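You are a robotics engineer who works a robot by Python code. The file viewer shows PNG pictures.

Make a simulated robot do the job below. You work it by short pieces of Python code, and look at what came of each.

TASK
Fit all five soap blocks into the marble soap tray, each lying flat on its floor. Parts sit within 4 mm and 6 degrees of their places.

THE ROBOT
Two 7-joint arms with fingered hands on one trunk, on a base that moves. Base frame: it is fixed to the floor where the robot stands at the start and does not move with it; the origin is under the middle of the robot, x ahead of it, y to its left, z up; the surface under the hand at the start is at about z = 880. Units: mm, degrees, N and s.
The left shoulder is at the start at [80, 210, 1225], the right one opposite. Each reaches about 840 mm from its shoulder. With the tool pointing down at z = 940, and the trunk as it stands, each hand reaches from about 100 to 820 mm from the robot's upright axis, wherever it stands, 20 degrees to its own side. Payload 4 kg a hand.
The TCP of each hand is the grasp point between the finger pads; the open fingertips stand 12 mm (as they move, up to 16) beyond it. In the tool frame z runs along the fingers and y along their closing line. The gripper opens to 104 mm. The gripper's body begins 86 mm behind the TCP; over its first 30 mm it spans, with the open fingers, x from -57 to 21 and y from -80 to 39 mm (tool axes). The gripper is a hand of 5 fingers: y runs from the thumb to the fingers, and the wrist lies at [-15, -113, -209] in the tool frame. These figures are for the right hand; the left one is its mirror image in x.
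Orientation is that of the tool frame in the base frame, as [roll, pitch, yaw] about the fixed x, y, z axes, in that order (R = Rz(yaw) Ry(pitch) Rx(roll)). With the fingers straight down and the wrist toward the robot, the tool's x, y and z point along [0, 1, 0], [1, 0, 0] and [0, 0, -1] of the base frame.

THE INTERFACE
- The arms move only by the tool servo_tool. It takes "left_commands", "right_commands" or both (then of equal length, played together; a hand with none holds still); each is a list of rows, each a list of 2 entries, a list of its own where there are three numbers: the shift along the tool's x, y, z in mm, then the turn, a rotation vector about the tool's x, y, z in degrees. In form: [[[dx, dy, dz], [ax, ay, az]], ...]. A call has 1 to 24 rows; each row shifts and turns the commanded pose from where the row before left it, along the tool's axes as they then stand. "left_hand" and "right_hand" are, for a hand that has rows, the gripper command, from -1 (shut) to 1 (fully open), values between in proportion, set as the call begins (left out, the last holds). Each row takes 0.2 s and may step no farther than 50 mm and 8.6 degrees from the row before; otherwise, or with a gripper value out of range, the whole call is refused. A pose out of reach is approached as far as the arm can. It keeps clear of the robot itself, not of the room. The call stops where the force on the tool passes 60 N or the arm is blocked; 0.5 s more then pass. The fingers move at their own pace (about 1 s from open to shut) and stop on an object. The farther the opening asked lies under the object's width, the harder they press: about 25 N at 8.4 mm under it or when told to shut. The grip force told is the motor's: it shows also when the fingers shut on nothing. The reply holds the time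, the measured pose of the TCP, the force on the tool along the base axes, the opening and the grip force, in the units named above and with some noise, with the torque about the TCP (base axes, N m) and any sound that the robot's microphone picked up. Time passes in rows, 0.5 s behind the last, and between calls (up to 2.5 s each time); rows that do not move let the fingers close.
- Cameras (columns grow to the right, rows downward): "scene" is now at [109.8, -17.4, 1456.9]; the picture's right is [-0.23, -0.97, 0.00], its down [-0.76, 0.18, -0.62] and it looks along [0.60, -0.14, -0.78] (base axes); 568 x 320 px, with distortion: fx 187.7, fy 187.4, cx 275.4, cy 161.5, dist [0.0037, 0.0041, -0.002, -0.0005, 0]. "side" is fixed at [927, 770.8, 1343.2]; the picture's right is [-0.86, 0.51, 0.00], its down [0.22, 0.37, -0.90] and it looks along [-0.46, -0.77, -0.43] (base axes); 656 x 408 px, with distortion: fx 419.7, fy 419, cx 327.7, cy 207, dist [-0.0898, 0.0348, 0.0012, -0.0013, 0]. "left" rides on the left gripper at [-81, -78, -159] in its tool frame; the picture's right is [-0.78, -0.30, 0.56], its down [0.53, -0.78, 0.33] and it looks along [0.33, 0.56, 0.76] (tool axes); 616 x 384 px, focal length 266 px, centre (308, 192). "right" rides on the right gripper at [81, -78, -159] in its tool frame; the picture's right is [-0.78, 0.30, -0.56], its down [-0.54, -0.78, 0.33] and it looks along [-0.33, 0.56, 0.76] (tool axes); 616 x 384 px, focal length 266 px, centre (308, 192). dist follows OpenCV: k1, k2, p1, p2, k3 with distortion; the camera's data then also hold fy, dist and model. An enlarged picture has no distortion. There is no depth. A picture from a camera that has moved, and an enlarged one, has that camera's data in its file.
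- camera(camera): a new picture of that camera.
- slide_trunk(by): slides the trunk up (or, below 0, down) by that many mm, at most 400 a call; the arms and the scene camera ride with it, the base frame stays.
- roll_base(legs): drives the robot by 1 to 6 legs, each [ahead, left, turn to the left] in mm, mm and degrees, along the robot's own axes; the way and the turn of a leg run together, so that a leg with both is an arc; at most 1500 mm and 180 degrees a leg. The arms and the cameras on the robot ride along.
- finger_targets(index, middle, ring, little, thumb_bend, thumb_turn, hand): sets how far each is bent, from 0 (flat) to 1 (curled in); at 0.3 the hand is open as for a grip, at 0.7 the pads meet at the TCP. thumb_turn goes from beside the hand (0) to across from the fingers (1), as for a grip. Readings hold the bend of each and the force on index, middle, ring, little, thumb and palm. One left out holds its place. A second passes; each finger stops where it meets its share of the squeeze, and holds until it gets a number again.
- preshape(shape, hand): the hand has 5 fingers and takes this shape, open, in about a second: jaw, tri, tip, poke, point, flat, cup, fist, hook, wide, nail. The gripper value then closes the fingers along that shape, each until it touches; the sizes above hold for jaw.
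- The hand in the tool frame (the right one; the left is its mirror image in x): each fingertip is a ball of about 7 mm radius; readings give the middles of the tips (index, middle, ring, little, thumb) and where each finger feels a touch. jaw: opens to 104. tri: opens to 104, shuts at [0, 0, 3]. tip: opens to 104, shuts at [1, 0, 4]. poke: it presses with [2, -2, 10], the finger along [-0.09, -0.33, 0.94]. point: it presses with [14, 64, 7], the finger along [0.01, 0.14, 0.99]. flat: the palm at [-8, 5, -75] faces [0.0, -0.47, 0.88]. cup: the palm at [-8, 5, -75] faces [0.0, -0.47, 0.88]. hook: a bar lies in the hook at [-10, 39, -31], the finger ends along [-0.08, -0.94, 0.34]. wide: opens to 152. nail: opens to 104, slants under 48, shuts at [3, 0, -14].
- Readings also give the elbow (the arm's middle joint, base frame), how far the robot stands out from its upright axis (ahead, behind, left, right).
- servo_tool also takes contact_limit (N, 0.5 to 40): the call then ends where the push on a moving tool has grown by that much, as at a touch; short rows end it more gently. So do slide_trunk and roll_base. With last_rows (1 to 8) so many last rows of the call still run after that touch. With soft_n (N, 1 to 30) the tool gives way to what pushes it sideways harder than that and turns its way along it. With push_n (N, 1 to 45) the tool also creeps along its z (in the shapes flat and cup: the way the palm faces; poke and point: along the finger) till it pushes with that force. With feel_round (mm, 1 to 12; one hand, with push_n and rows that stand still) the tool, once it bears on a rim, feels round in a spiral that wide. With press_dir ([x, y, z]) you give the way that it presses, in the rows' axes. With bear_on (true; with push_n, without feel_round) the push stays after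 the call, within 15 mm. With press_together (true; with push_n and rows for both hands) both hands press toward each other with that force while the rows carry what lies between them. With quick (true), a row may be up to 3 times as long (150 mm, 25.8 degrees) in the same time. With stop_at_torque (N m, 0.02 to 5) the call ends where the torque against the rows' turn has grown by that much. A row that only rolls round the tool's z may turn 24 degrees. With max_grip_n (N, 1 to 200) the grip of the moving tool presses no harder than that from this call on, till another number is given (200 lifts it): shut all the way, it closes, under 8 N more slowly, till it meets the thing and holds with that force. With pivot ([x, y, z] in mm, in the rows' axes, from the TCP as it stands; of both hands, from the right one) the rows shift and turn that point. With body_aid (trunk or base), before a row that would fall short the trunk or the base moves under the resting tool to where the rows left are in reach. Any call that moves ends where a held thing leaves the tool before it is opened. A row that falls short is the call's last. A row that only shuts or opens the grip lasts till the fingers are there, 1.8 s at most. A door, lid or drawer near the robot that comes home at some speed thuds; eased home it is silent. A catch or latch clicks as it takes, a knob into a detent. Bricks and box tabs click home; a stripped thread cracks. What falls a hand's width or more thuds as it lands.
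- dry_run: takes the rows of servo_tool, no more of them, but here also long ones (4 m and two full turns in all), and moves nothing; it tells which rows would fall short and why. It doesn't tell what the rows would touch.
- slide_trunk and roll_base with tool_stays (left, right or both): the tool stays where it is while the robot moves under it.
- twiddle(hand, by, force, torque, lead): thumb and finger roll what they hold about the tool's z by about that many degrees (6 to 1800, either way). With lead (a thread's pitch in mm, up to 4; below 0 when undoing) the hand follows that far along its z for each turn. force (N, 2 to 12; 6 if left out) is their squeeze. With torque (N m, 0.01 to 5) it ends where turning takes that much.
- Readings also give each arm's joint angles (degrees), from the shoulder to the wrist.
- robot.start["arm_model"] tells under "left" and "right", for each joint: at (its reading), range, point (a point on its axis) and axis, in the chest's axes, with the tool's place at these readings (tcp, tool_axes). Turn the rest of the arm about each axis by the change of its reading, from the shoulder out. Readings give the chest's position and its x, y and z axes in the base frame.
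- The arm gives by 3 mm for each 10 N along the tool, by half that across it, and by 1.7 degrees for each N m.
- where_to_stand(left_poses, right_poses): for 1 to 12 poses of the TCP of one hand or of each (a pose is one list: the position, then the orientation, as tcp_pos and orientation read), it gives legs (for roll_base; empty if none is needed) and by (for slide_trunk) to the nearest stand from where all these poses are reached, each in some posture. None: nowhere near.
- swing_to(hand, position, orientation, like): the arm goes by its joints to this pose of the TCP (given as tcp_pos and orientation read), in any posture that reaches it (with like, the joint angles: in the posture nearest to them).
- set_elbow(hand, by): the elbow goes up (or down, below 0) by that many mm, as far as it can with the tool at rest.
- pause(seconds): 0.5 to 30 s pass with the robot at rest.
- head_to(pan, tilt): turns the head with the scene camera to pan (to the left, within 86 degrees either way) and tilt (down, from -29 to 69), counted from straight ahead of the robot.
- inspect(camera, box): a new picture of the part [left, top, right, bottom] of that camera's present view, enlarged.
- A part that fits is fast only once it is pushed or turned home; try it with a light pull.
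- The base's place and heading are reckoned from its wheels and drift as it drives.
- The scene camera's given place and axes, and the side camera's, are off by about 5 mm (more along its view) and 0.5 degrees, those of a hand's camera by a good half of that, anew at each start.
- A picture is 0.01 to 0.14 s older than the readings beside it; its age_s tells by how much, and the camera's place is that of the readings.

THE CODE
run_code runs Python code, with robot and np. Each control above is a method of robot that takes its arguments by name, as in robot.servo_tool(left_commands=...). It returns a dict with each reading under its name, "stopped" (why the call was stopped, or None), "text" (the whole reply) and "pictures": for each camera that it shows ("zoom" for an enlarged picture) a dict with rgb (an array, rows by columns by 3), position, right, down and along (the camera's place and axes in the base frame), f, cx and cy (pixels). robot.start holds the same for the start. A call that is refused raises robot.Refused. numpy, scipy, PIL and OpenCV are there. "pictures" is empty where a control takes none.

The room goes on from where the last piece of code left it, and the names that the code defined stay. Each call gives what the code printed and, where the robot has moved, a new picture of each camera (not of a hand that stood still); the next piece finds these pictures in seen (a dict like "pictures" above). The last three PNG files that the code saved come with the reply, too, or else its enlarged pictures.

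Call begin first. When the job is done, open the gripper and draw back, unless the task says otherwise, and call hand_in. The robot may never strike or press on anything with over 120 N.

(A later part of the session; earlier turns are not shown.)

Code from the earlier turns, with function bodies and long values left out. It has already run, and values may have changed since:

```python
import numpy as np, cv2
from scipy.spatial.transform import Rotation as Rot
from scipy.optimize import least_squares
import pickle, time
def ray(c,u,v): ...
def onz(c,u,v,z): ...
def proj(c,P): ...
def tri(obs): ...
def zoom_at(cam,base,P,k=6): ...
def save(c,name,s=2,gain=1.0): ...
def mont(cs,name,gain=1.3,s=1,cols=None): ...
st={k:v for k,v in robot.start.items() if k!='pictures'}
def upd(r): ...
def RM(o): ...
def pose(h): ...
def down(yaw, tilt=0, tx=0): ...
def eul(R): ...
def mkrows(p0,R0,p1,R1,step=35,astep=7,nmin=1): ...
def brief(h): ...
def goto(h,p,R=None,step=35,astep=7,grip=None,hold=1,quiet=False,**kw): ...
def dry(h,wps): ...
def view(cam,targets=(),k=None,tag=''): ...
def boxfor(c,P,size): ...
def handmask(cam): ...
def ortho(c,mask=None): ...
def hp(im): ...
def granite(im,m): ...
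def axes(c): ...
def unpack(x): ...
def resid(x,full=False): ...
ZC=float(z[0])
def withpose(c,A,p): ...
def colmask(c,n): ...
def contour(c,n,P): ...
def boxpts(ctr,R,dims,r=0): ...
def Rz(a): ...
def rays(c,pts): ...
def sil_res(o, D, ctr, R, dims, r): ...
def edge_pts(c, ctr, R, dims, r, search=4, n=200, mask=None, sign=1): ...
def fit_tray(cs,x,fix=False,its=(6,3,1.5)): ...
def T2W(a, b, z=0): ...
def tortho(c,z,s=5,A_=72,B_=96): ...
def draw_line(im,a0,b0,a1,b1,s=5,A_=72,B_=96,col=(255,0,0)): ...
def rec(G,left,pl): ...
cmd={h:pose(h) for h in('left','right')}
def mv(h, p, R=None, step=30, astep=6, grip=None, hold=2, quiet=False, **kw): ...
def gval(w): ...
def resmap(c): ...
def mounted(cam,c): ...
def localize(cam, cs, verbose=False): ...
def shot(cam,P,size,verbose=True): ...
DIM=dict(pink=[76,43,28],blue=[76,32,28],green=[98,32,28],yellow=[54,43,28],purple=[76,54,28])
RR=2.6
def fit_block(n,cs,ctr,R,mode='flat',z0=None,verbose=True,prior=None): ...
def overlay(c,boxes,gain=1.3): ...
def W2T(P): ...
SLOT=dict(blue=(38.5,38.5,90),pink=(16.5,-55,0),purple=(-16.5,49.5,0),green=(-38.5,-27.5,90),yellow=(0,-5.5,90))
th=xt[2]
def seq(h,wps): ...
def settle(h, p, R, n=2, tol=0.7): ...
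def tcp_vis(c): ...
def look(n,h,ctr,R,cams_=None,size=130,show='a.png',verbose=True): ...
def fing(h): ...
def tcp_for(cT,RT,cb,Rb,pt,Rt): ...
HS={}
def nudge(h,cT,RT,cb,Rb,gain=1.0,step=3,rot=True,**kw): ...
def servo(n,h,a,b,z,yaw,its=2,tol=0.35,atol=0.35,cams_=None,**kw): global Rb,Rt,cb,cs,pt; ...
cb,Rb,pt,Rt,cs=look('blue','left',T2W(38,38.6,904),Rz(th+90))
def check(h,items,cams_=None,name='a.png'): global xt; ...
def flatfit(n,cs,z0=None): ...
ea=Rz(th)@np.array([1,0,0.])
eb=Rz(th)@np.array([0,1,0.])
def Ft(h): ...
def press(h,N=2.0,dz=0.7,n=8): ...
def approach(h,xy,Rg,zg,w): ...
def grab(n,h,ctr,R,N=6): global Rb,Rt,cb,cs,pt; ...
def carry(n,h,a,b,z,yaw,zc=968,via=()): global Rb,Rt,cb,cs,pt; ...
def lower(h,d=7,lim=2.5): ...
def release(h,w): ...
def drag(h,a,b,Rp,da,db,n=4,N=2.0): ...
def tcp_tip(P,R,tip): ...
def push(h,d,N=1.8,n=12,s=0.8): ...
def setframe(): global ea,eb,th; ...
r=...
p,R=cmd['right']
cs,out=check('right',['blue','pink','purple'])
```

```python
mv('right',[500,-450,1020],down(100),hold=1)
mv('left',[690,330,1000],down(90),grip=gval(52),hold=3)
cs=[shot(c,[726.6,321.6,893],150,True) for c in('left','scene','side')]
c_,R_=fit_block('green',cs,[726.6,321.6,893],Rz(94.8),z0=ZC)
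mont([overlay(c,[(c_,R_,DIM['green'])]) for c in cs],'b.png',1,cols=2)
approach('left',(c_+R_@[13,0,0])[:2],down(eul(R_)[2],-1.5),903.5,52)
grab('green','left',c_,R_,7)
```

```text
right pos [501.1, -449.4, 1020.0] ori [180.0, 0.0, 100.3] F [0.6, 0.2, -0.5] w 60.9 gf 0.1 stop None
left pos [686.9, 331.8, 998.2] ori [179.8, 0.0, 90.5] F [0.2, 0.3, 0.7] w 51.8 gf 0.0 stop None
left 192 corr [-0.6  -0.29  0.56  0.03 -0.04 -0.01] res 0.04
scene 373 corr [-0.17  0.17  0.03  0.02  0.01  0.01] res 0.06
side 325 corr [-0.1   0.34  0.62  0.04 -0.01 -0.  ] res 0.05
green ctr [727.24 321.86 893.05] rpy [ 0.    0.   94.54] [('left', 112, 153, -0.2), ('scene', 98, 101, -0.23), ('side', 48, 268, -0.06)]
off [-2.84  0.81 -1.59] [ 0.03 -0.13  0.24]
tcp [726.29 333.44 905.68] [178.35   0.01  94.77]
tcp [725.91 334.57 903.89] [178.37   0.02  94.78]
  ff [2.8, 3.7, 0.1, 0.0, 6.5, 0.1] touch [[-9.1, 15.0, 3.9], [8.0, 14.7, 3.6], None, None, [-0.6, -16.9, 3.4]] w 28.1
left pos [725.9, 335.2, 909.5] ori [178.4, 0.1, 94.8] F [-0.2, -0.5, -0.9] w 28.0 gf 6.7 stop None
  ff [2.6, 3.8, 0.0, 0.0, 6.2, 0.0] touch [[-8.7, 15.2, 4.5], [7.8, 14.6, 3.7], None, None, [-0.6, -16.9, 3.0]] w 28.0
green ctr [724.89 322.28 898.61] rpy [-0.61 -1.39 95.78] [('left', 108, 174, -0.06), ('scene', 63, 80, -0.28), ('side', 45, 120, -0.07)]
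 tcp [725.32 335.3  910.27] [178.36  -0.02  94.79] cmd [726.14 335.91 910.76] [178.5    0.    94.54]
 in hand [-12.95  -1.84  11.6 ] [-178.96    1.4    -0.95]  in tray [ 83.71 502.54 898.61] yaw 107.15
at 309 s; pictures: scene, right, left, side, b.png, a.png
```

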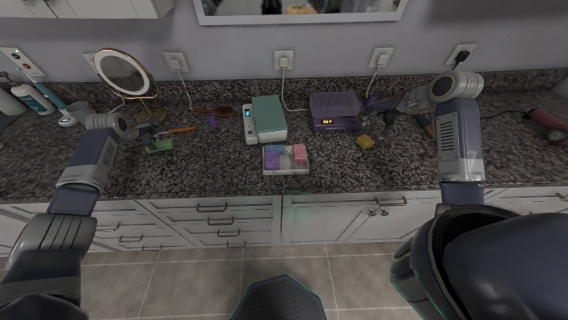

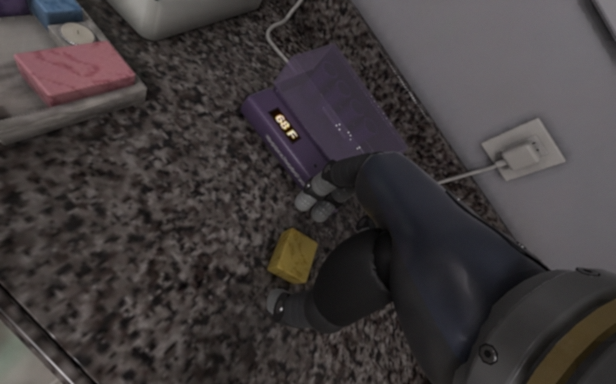

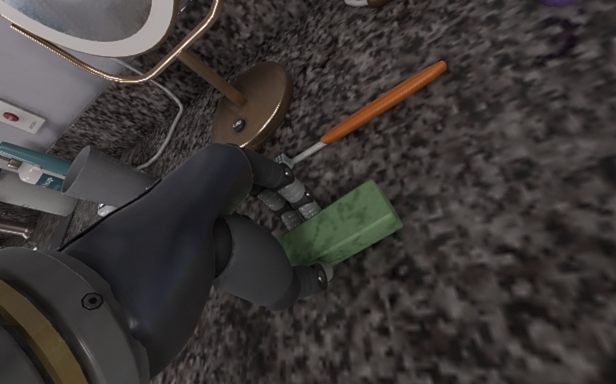

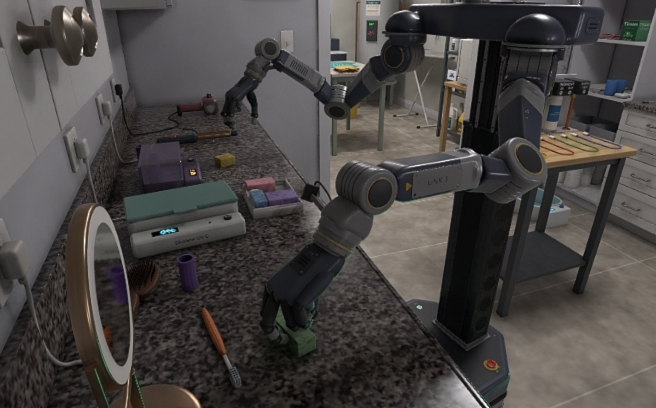

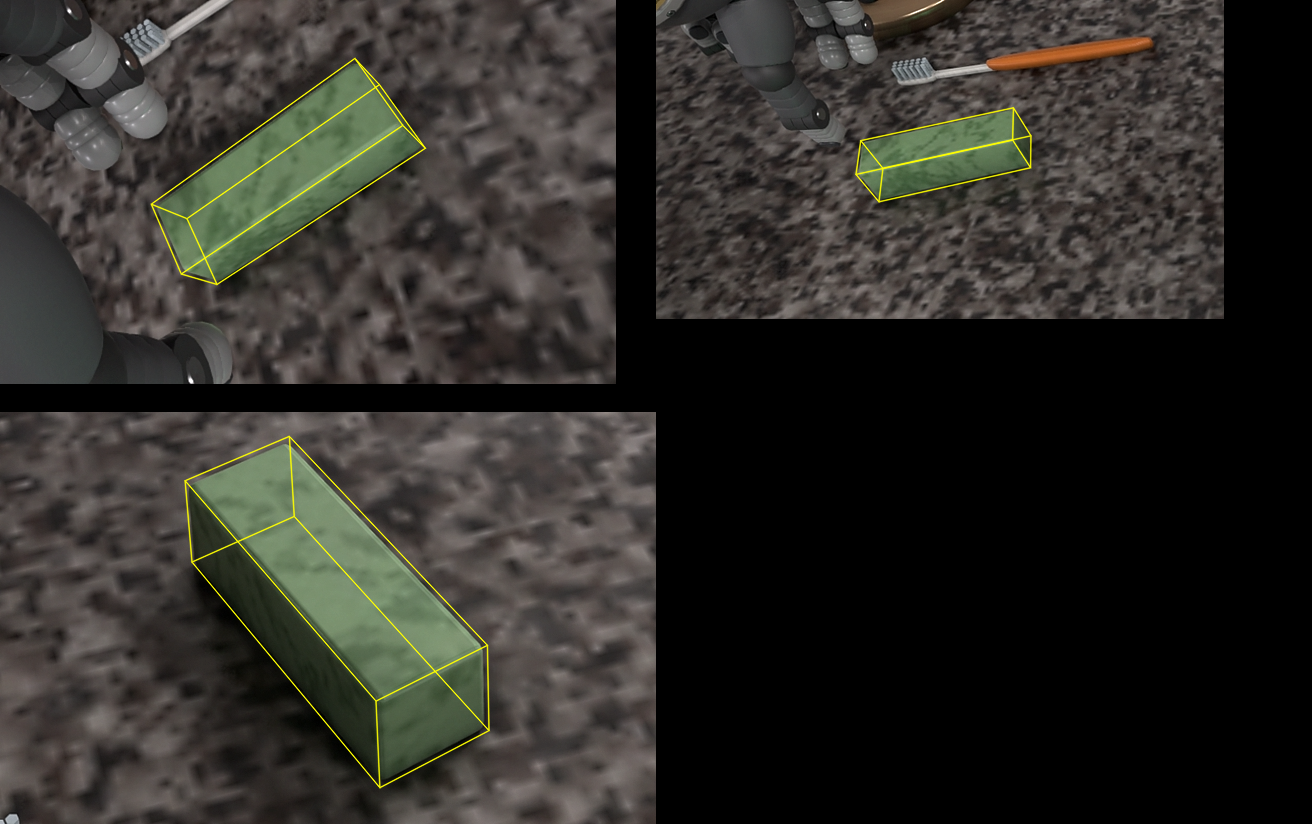

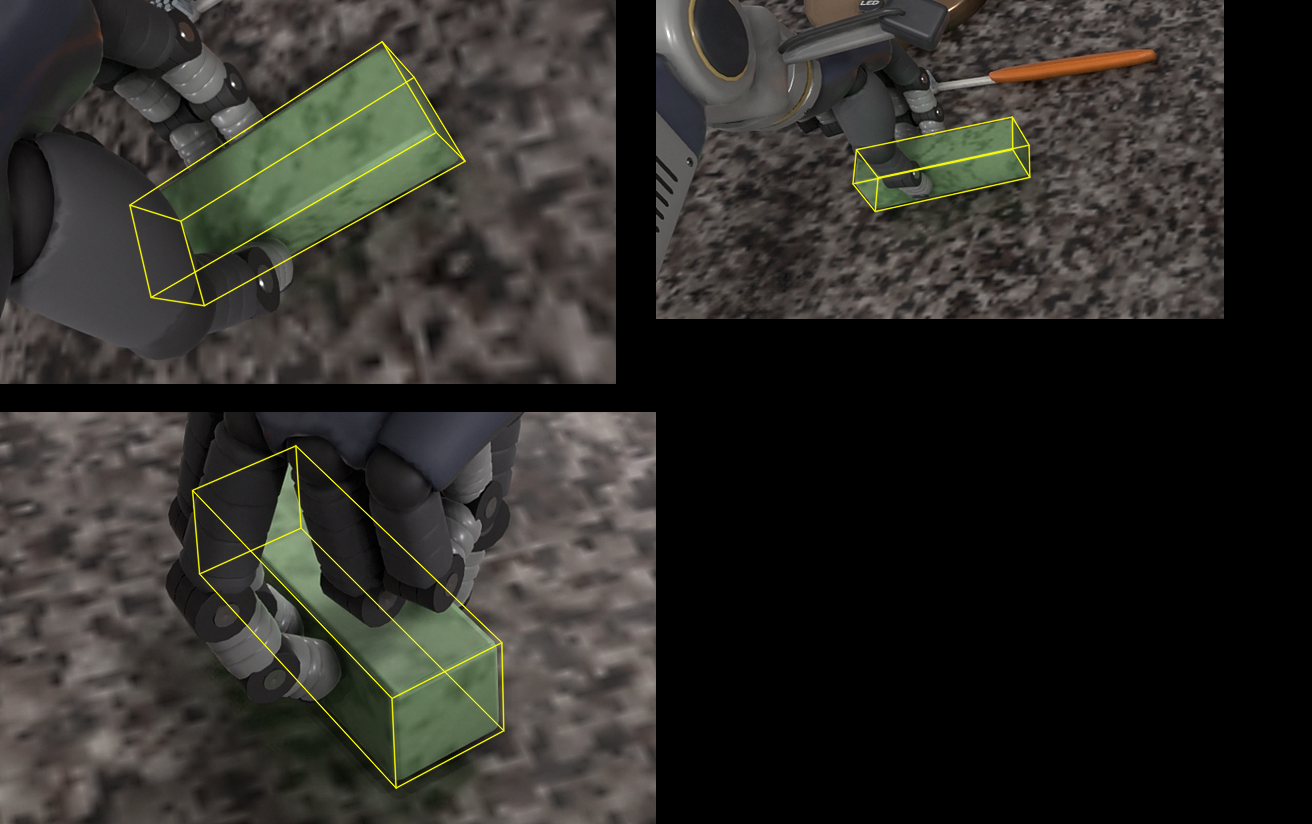

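```python
r=carry('green','left',-38.5,-27.8,948,90,zc=972)
if not r['stopped']:
    r=servo('green','left',-38.8,-27.8,940,90,its=2,gain=0.8)
mont(cs,'b.png',cols=2)
```

```text
to [ 504.94 -160.99  959.32] [178.94   1.38  77.65]
left pos [506.1, -162.6, 960.4] ori [179.0, 1.6, 78.1] F [0.9, 0.2, -1.0] w 29.1 gf 6.6 stop None
  ff [2.2, 4.2, 0.0, 0.0, 6.3, 0.1] touch [[-9.3, 14.9, 2.3], [9.1, 13.7, 2.4], None, None, [0.0, -16.8, 3.3]] w 29.1
green ctr [ 502.45 -173.9   947.78] rpy [ 1.17 -1.96 80.24] [('left', 108, 167, -0.05), ('scene', 0, 42, -0.87), ('side', 4, 68, -0.02)]
 tcp [ 506.39 -161.83  960.43] [179.02   1.44  77.99] cmd [ 504.94 -160.99  959.32] [178.94   1.38  77.65]
 in hand [-12.3   -1.56  12.94] [-177.9     3.44   -2.2 ]  in tray [-36.55 -27.75 947.78] yaw 91.61
block [-38.32 -26.66 941.96] ang [ 0.67 -2.1   0.26] inhand [-12.53  -2.34  11.48] F [0.5, 1.3, -0.6] ff [2.2, 4.1, 0.0, 0.0, 6.3, 0.0]
block [-41.03 -28.35 943.08] ang [ 0.19 -3.64  0.37] inhand [-12.9   -3.82   8.64] F [0.1, -0.1, -1.0] ff [2.2, 4.1, 0.0, 0.1, 6.3, 0.0]
at 324 s; pictures: scene, left, side, a.png, b.png
```

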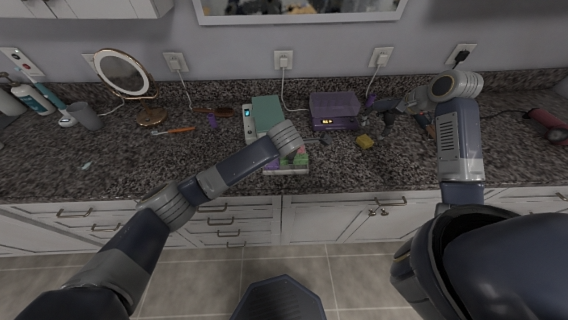

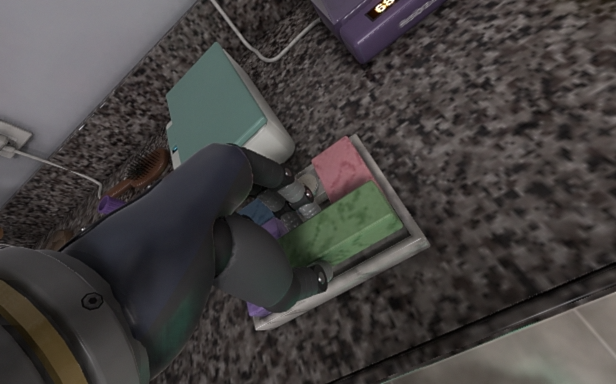

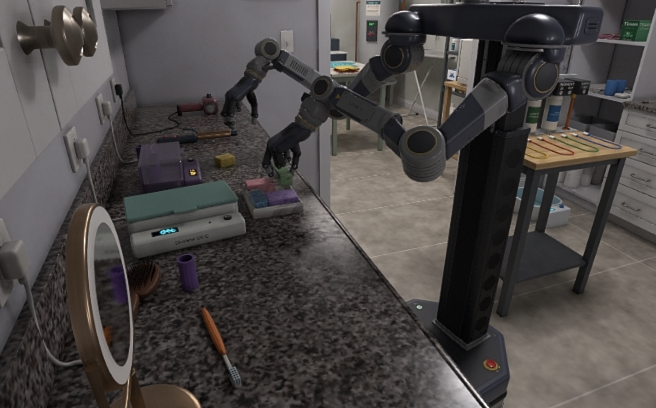

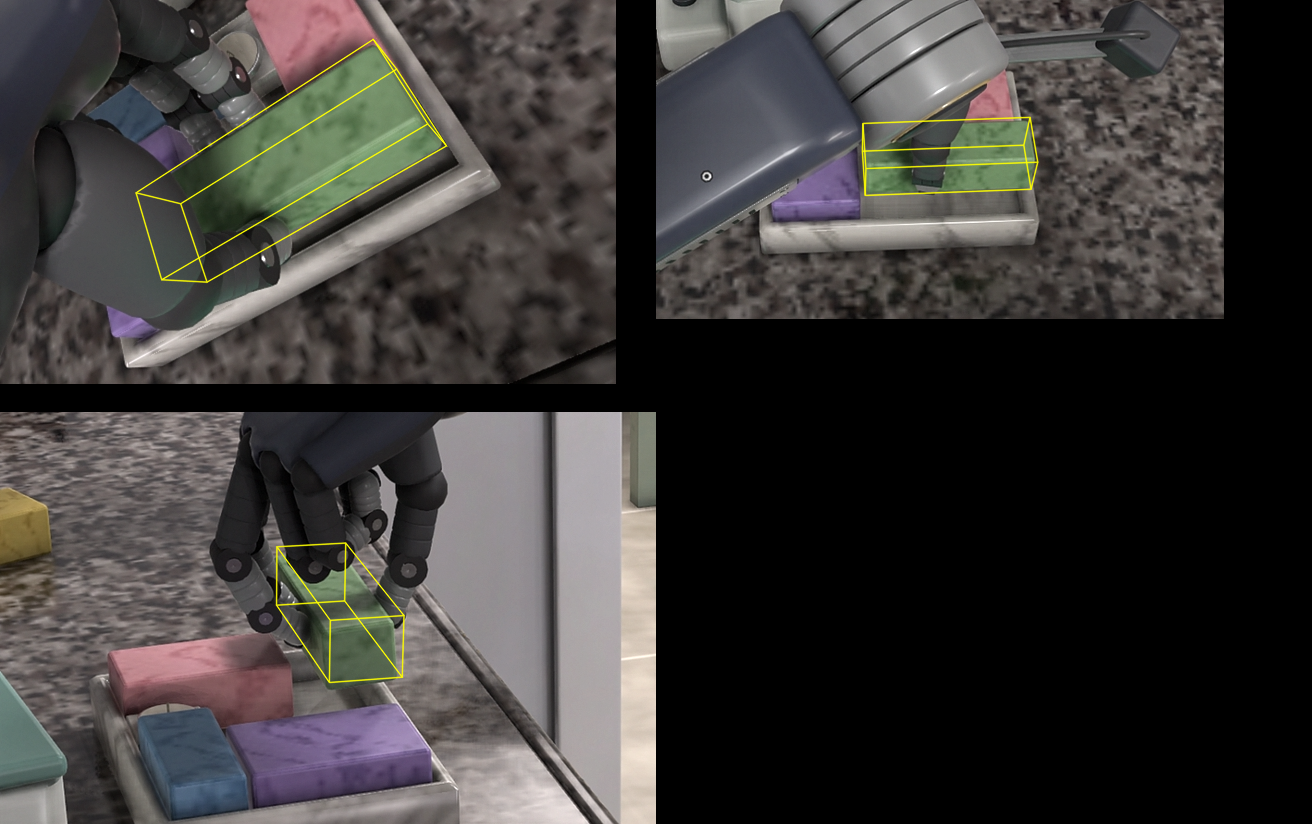

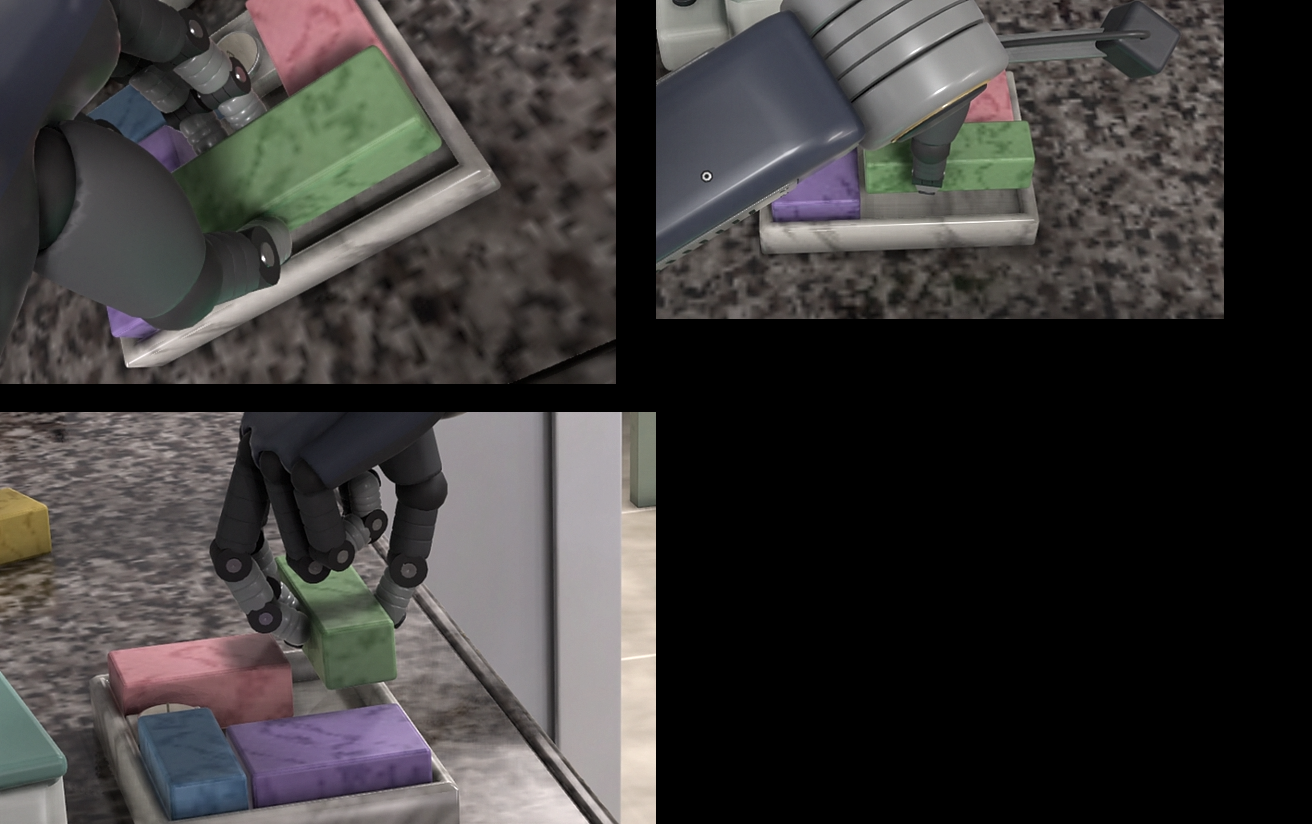

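```python
def contours2(c,n,ctr,R):
    s,hsv=colmask(c,n); H,W=s.shape
    mk=((s>9)&(hsv[...,1]>42)).astype(np.uint8)
    roi=np.zeros_like(mk)
    cv2.fillConvexPoly(roi,cv2.convexHull(proj(c,boxpts(ctr,R,np.array(DIM[n])+12)).astype(np.int32)),1)
    mk=cv2.morphologyEx(mk*roi,cv2.MORPH_OPEN,np.ones((3,3)))
    mk=cv2.morphologyEx(mk,cv2.MORPH_CLOSE,np.ones((3,3)))
    cl,_=cv2.findContours(mk,cv2.RETR_EXTERNAL,cv2.CHAIN_APPROX_NONE)
    cl=[k for k in cl if cv2.contourArea(k)>250]
    if not cl: return None
    im=cv2.GaussianBlur(c['rgb'].astype(np.float32),(0,0),0.8)
    col=im[mk>0].mean(0); col-=col.mean(); col/=np.linalg.norm(col)
    chv=(im@col).astype(np.float32); out=[]; gs=[]
    for k in cl:
        pts=k[:,0].astype(float)
        t=np.roll(pts,-4,0)-np.roll(pts,4,0); t/=np.linalg.norm(t,axis=1)[:,None]+1e-9
        nn=np.stack([-t[:,1],t[:,0]],1)
        if np.mean(np.sum(nn*(pts-pts.mean(0)),1))<0: nn=-nn
        ss=np.arange(-6,5.01,0.25)
        Q=(pts[:,None]+nn[:,None]*ss[None,:,None]).astype(np.float32)
        pr=cv2.remap(chv,Q[...,0],Q[...,1],cv2.INTER_LINEAR,borderMode=cv2.BORDER_REPLICATE)
        g=pr[:,:-4]-pr[:,4:]; sm=(ss[:-4]+ss[4:])/2
        wg=np.clip(g-0.6*g.max(1,keepdims=True),0,None)+1e-9
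        p2=pts+nn*((wg*sm).sum(1)/wg.sum(1))[:,None]
        ok=(pts[:,0]>6)&(pts[:,0]<W-7)&(pts[:,1]>6)&(pts[:,1]<H-7)&(g.max(1)>2.5)
        out.append(p2[ok])
    p=np.vstack(out)
    return p[::max(1,len(p)//140)] if len(p)>20 else None
def fit_block(n,cs,ctr,R,mode='free',z0=None,verbose=True):
    obs=[]
    for c in cs:
        pts=contours2(c,n,ctr,R)
        if pts is not None: obs.append((c,rays(c,pts),pts))
    HS['obs']=obs
    dims=np.array(DIM[n])-0.15
    def get(x):
        if mode=='flat': return np.array([ctr[0]+x[0],ctr[1]+x[1],z0+14]),Rz(eul(R)[2]+x[2])
        return np.array(ctr)+x[:3],Rot.from_rotvec(x[3:],degrees=True).as_matrix()@R
    def f(x):
        c_,R_=get(x); return np.concatenate([sil_res(c['position'],D,c_,R_,dims,RR) for c,D,_ in obs])
    def g(x,sc):
        e=f(x)/sc
        return np.r_[np.where(e>0,np.sqrt(2*np.log1p(e*e/2)),-np.sqrt(1.5*e*e/(1.5+e*e))),x*0.1]
    rs=np.random.RandomState(1); best=None; k=3 if mode=='flat' else 6
    for i in range(7):
        x=rs.randn(k)*2*(i>0)
        for sc in ((1.5,.6,.25) if i%2==0 else (.7,.25)):
            s=least_squares(g,x,args=(sc,),max_nfev=30); x=s.x
        if best is None or s.cost<best.cost: best=s
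    c_,R_=get(best.x)
    HS['q']=[(c.get('cam'),int((np.abs(e)<.5).sum()),len(e),int((e>1).sum())) for c,e in [(c,sil_res(c['position'],D,c_,R_,dims,RR)) for c,D,_ in obs]]
    if verbose: print(n,'ctr',c_,'rpy',eul(R_),HS['q'])
    return c_,R_
t=time.time()
cb,Rb=fit_block('green',cs,T2W(-38.8,-27.8,940),Rz(th+90))
print(time.time()-t,W2T(cb),Rt.T@(cb-pt),eul(Rt.T@Rb),eul(Rt))
ims=[]
for c,D,pts in HS['obs']:
    im=overlay(c,[(cb,Rb,DIM['green'])])
    for p in pts: cv2.circle(im,(int(round(p[0])),int(round(p[1]))),1,(255,0,0),-1)
    ims.append(im)
mont(ims,'a.png',1,cols=2)
```

```text
green ctr [ 499.79 -173.96  940.22] rpy [ 1.73  0.13 78.19] [('left', 127, 163, 0), ('scene', 89, 149, 0), ('side', 125, 208, 0)]
2.04620623588562 [-39.14 -28.34 940.22] [-12.64  -1.95  11.51] [-177.94    3.52   -1.62] [179.57   3.63  76.55]
at 324 s; pictures: a.png
```

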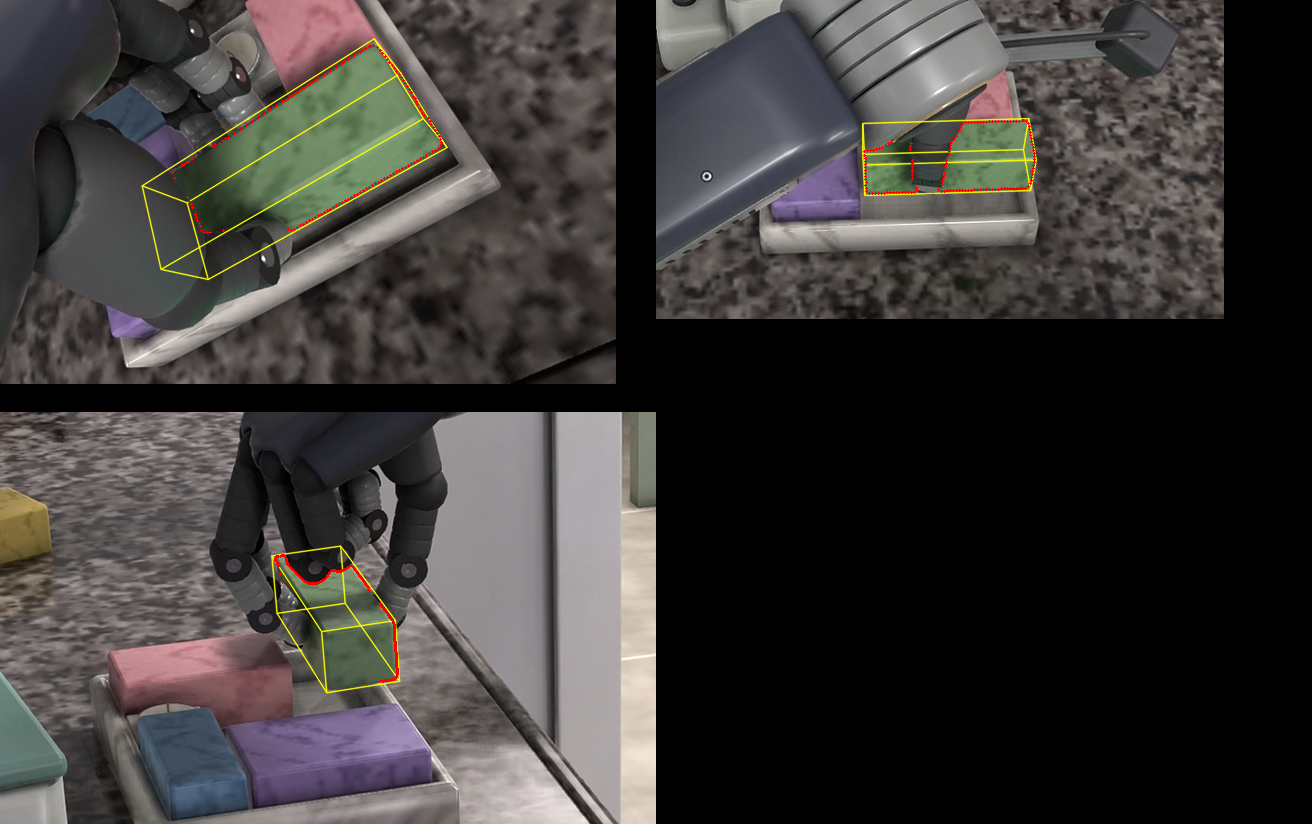

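```python
for zz,aa,bb in ((937,-38.8,-28),(934,-38.8,-28),(930,-38.6,-27.8),(926,-38.2,-27.4),(922.5,-38,-27.2)):
    r=servo('green','left',aa,bb,zz,90,its=1,contact_limit=2.5,gain=0.6,step=1.5); print('   ',HS['q'])
    if r['stopped']: break
mont(cs,'b.png',cols=2)
```

```text
block [-39.3  -28.17 936.96] ang [-0.02  0.93 -0.49] inhand [-12.66  -1.94  11.52] F [-0.8, -0.8, 0.1] ff [2.2, 4.1, 0.0, 0.0, 6.2, 0.1]
    [('left', 133, 178, 0), ('scene', 130, 209, 0), ('side', 123, 205, 0)]
block [-38.91 -28.43 933.79] ang [ 0.04  0.12 -0.08] inhand [-12.56  -1.97  11.61] F [-0.9, -0.3, -0.5] ff [2.1, 4.1, 0.0, 0.0, 6.3, 0.0]
    [('left', 137, 169, 0), ('scene', 125, 204, 0), ('side', 111, 198, 0)]
block [-38.65 -28.05 929.58] ang [ 0.35  0.21 -0.1 ] inhand [-12.6   -1.95  11.43] F [0.5, 0.8, -0.8] ff [2.2, 4.1, 0.1, 0.1, 6.3, 0.0]
    [('left', 124, 167, 0), ('scene', 126, 199, 0), ('side', 173, 260, 1)]
block [-38.57 -27.37 924.68] ang [ 0.28 -1.8  -0.37] inhand [-12.24  -2.33  12.16] F [-0.4, -0.5, -1.9] ff [2.4, 3.2, 0.0, 0.0, 5.9, 0.0]
    [('left', 133, 162, 0), ('scene', 122, 191, 0), ('side', 99, 253, 0)]
block [-38.29 -27.28 922.34] ang [ 0.21 -0.8  -0.49] inhand [-12.18  -2.36  12.19] F [0.4, -0.3, -1.0] ff [2.7, 4.0, 0.0, 0.0, 6.7, 0.1]
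    [('left', 132, 144, 0), ('scene', 135, 203, 0), ('side', 93, 250, 0)]
at 331 s; pictures: scene, left, side, a.png, b.png
```

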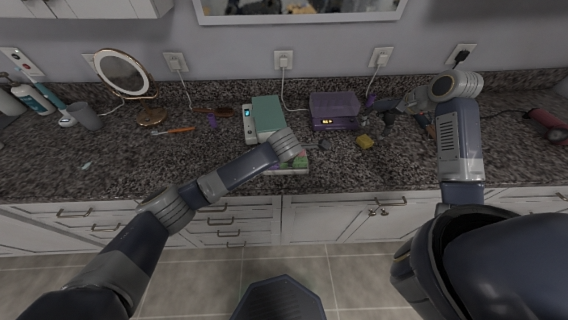

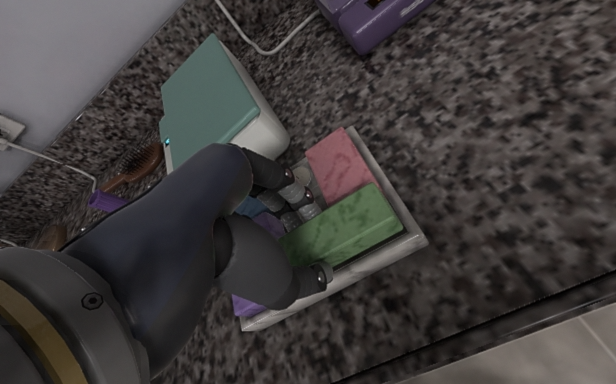

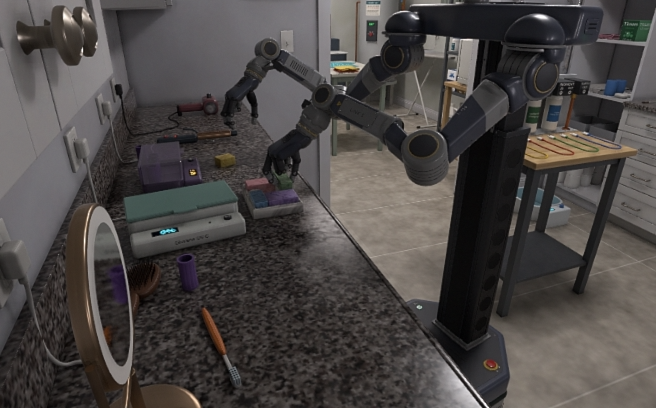

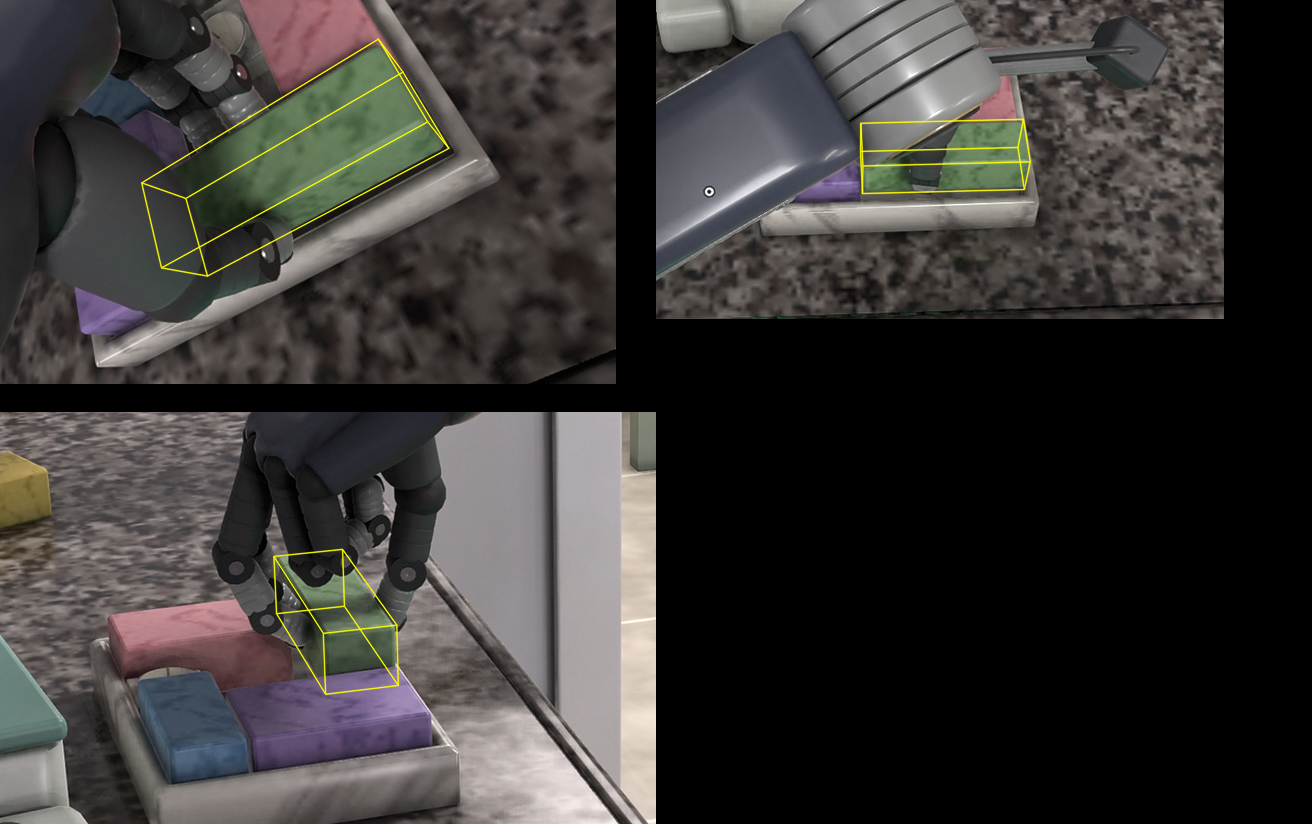

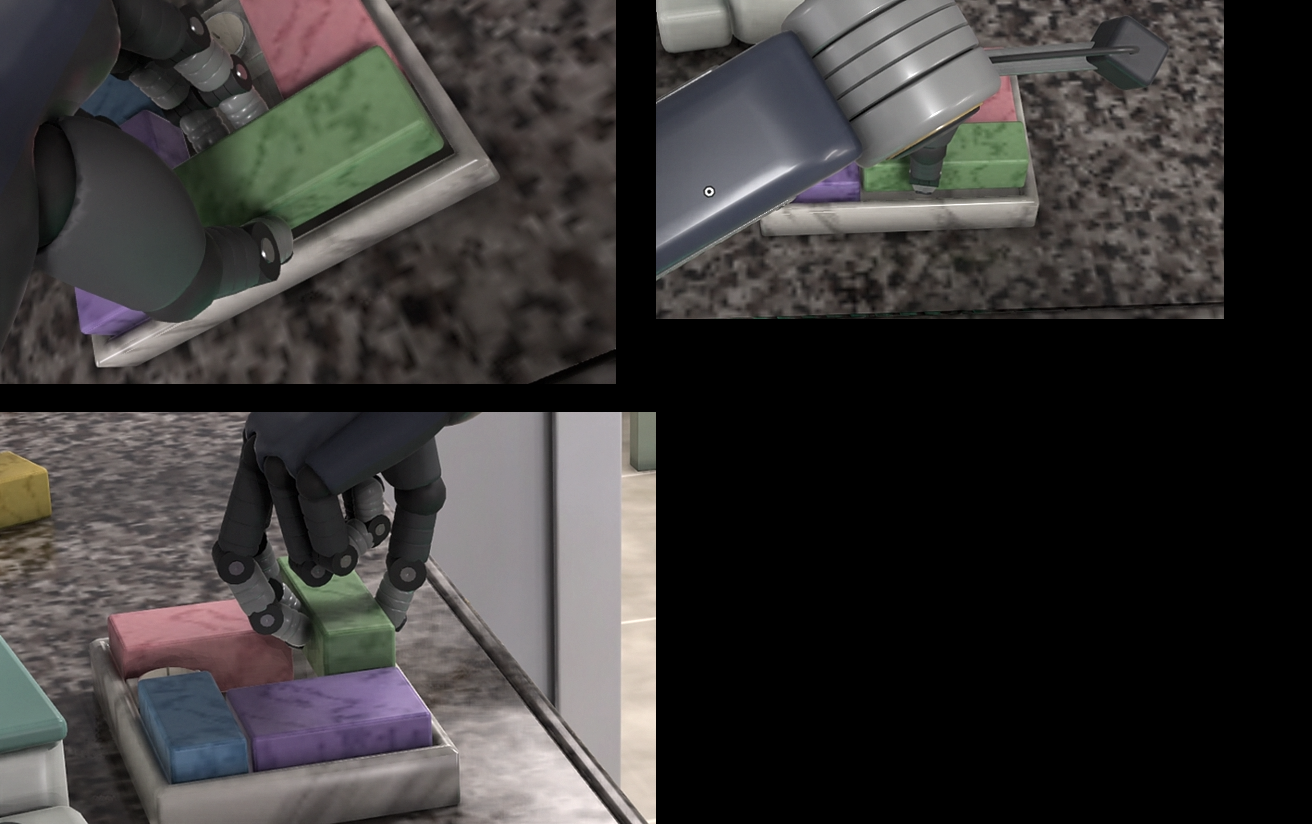

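```python
for zz in (919,915.5,912):
    r=servo('green','left',-38,-27.2,zz,90,its=1,contact_limit=2.5,gain=0.5,step=1.5); print('   ',HS['q']); fing('left')
    if r['stopped']: break
mont(cs,'b.png',cols=2)
```

```text
block [-39.05 -27.07 919.89] ang [-0.25  0.08 -0.48] inhand [-12.38  -2.47  12.04] F [0.0, 0.2, -1.3] ff [2.7, 3.7, 0.0, 0.0, 6.4, 0.0]
    [('left', 138, 168, 0), ('scene', 141, 206, 0), ('side', 85, 247, 0)]
  ff [2.7, 3.7, 0.0, 0.0, 6.4, 0.0] touch [[-9.7, 14.9, 3.8], [7.7, 14.6, 4.0], None, None, [0.8, -16.6, 2.7]] w 25.9
block [-37.71 -27.45 915.52] ang [-1.09  0.33  0.15] inhand [-13.13  -2.02  11.88] F [0.6, 0.8, -0.9] ff [3.1, 3.7, 0.0, 0.0, 6.8, 0.0]
    [('left', 115, 150, 0), ('scene', 128, 199, 0), ('side', 78, 251, 0)]
  ff [3.1, 3.7, 0.0, 0.0, 6.8, 0.0] touch [[-8.8, 14.2, 4.3], [7.4, 15.0, 4.1], None, None, [-0.9, -17.2, 3.1]] w 25.7
block [-37.69 -27.78 912.1 ] ang [-1.01 -0.92  0.29] inhand [-12.87  -2.23  12.28] F [0.6, 1.4, -0.6] ff [3.0, 3.8, 0.0, 0.0, 6.7, 0.0]
    [('left', 206, 275, 0), ('scene', 67, 141, 0), ('side', 62, 235, 0)]
  ff [3.0, 3.8, 0.0, 0.0, 6.7, 0.0] touch [[-9.9, 15.0, 4.5], [7.7, 14.7, 4.6], None, None, [-0.7, -16.9, 3.3]] w 25.7
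at 336 s; pictures: scene, left, side, a.png, b.png
```

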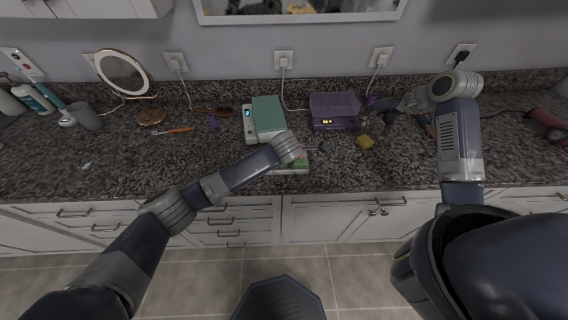

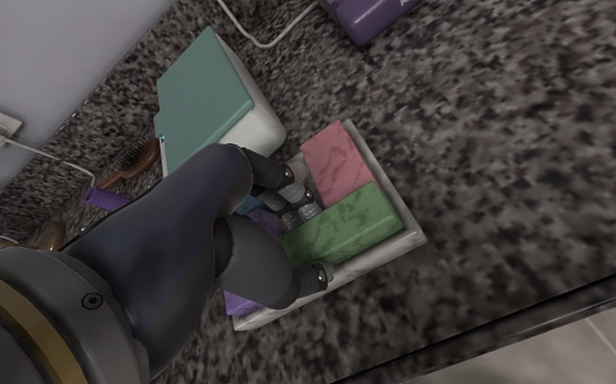

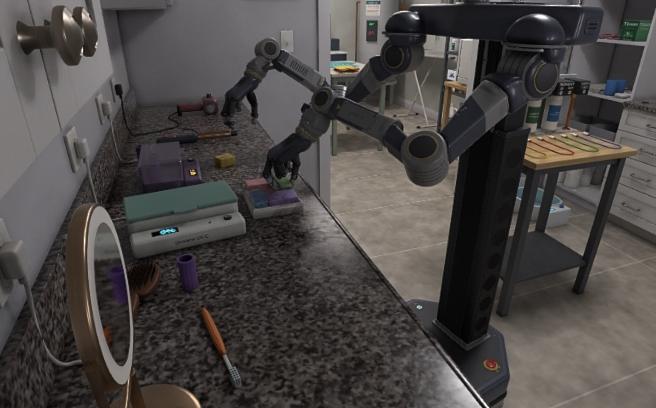

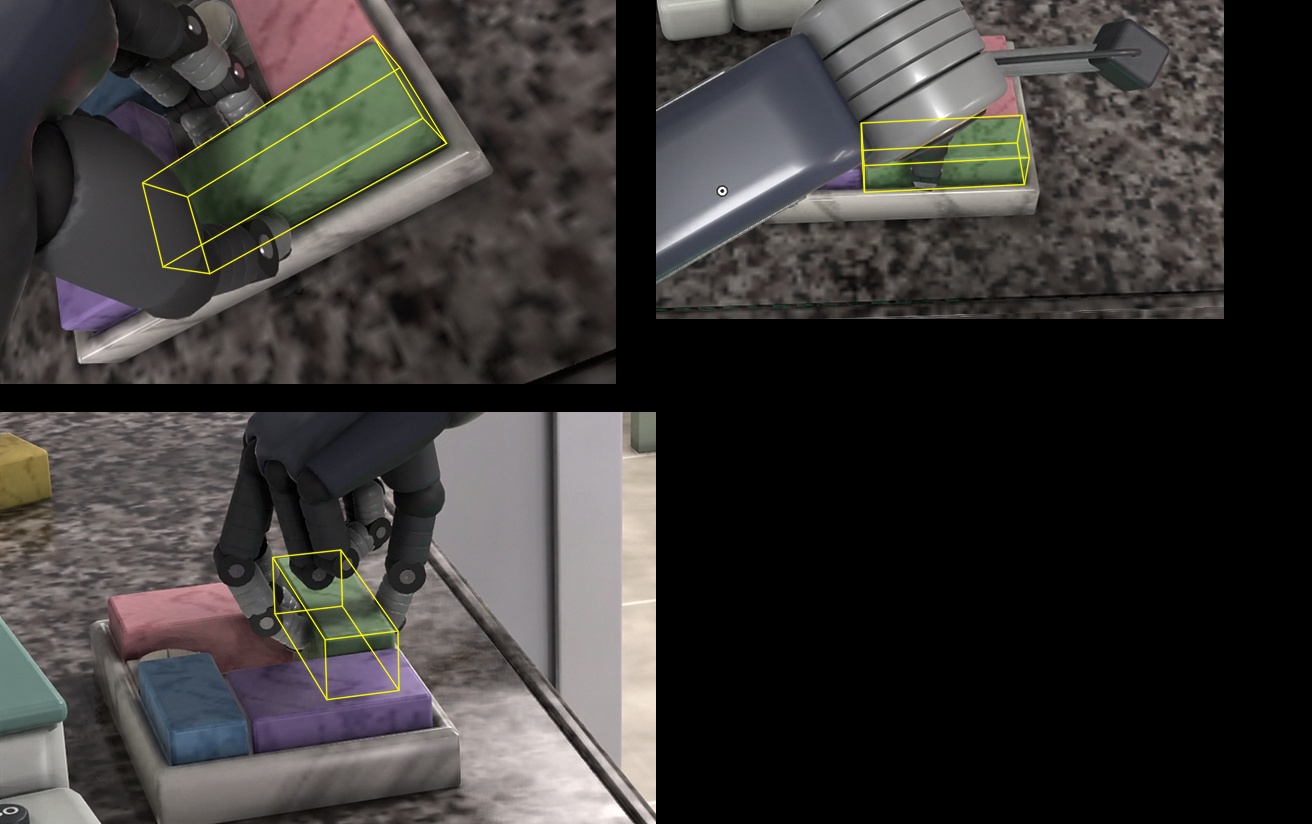

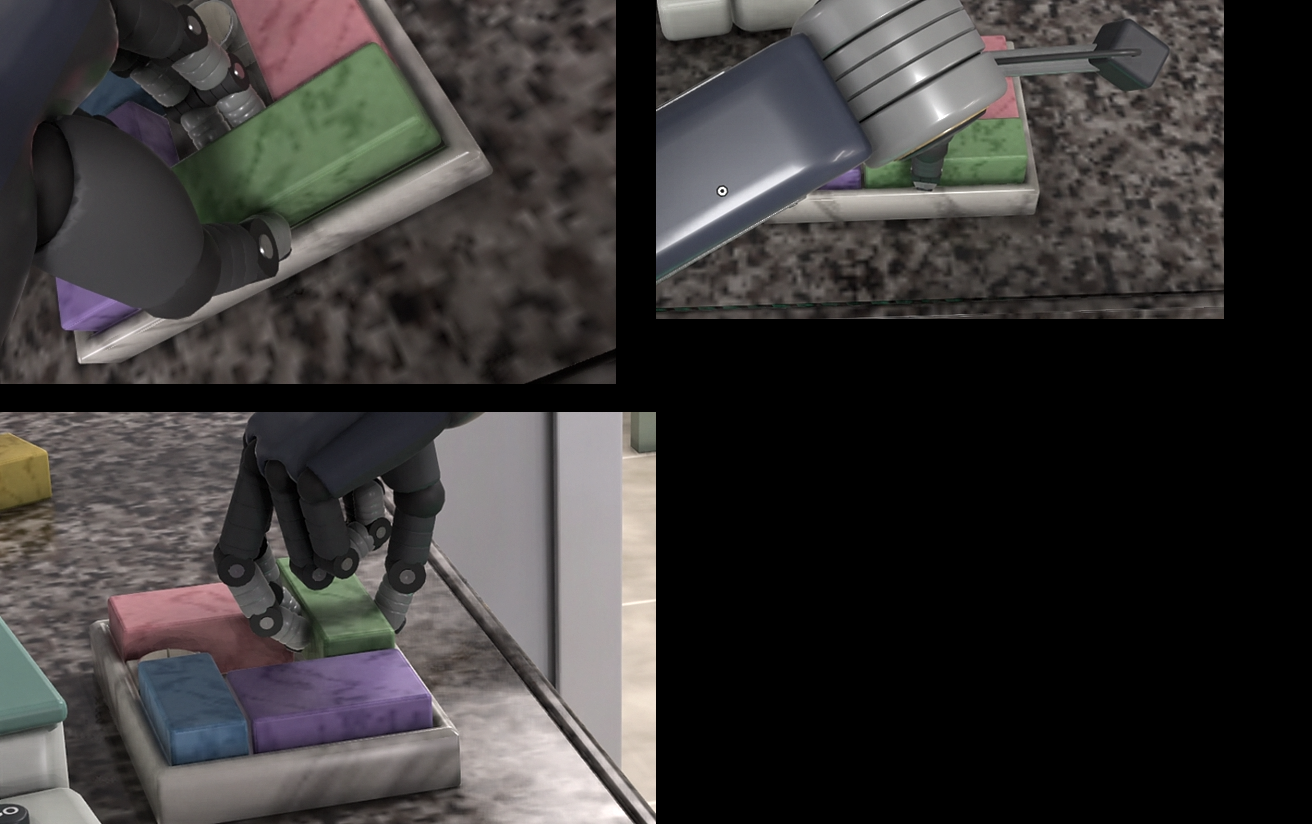

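```python
upd(robot.pause(seconds=0.5)); brief('left'); fing('left'); print(W2T(st['left_tcp_pos']),W2T(cmd['left'][0]))
if st['left_grip_force']>4 and abs(W2T(st['left_tcp_pos'])[2]-924)<4:
    lower('left',9)
cs=[shot(c,T2W(-38,-27,906),130,False) for c in('left','scene','side')]
mont(cs,'a.png',cols=2)
```

```text
left pos [506.7, -161.5, 923.4] ori [178.9, 3.5, 77.7] F [0.6, 2.3, -0.5] w 25.7 gf 7.1 stop None
  ff [2.8, 3.8, 0.1, 0.0, 6.7, 0.0] touch [[-8.9, 14.7, 4.2], [8.1, 14.0, 4.1], None, None, [0.1, -17.5, 3.1]] w 25.7
[-34.82 -14.76 923.4 ] [-36.93 -13.88 922.17]
left pos [506.4, -160.7, 919.4] ori [178.9, 3.5, 77.7] F [-1.4, 1.1, -0.7] w 25.5 gf 7.0 stop stopped in row 6 (left hand): the force on the tool changed by as much as was asked; the commanded pose now lies on the row's line, as far along as the tool got
  ff [2.9, 3.6, 0.0, 0.1, 7.2, 0.0] touch [[-9.0, 14.7, 3.6], [8.2, 15.1, 4.2], None, None, [-1.5, -18.2, 3.9]] w 25.5
tcp [-35.27 -13.59 919.35]
at 338 s; pictures: scene, left, side, a.png
```

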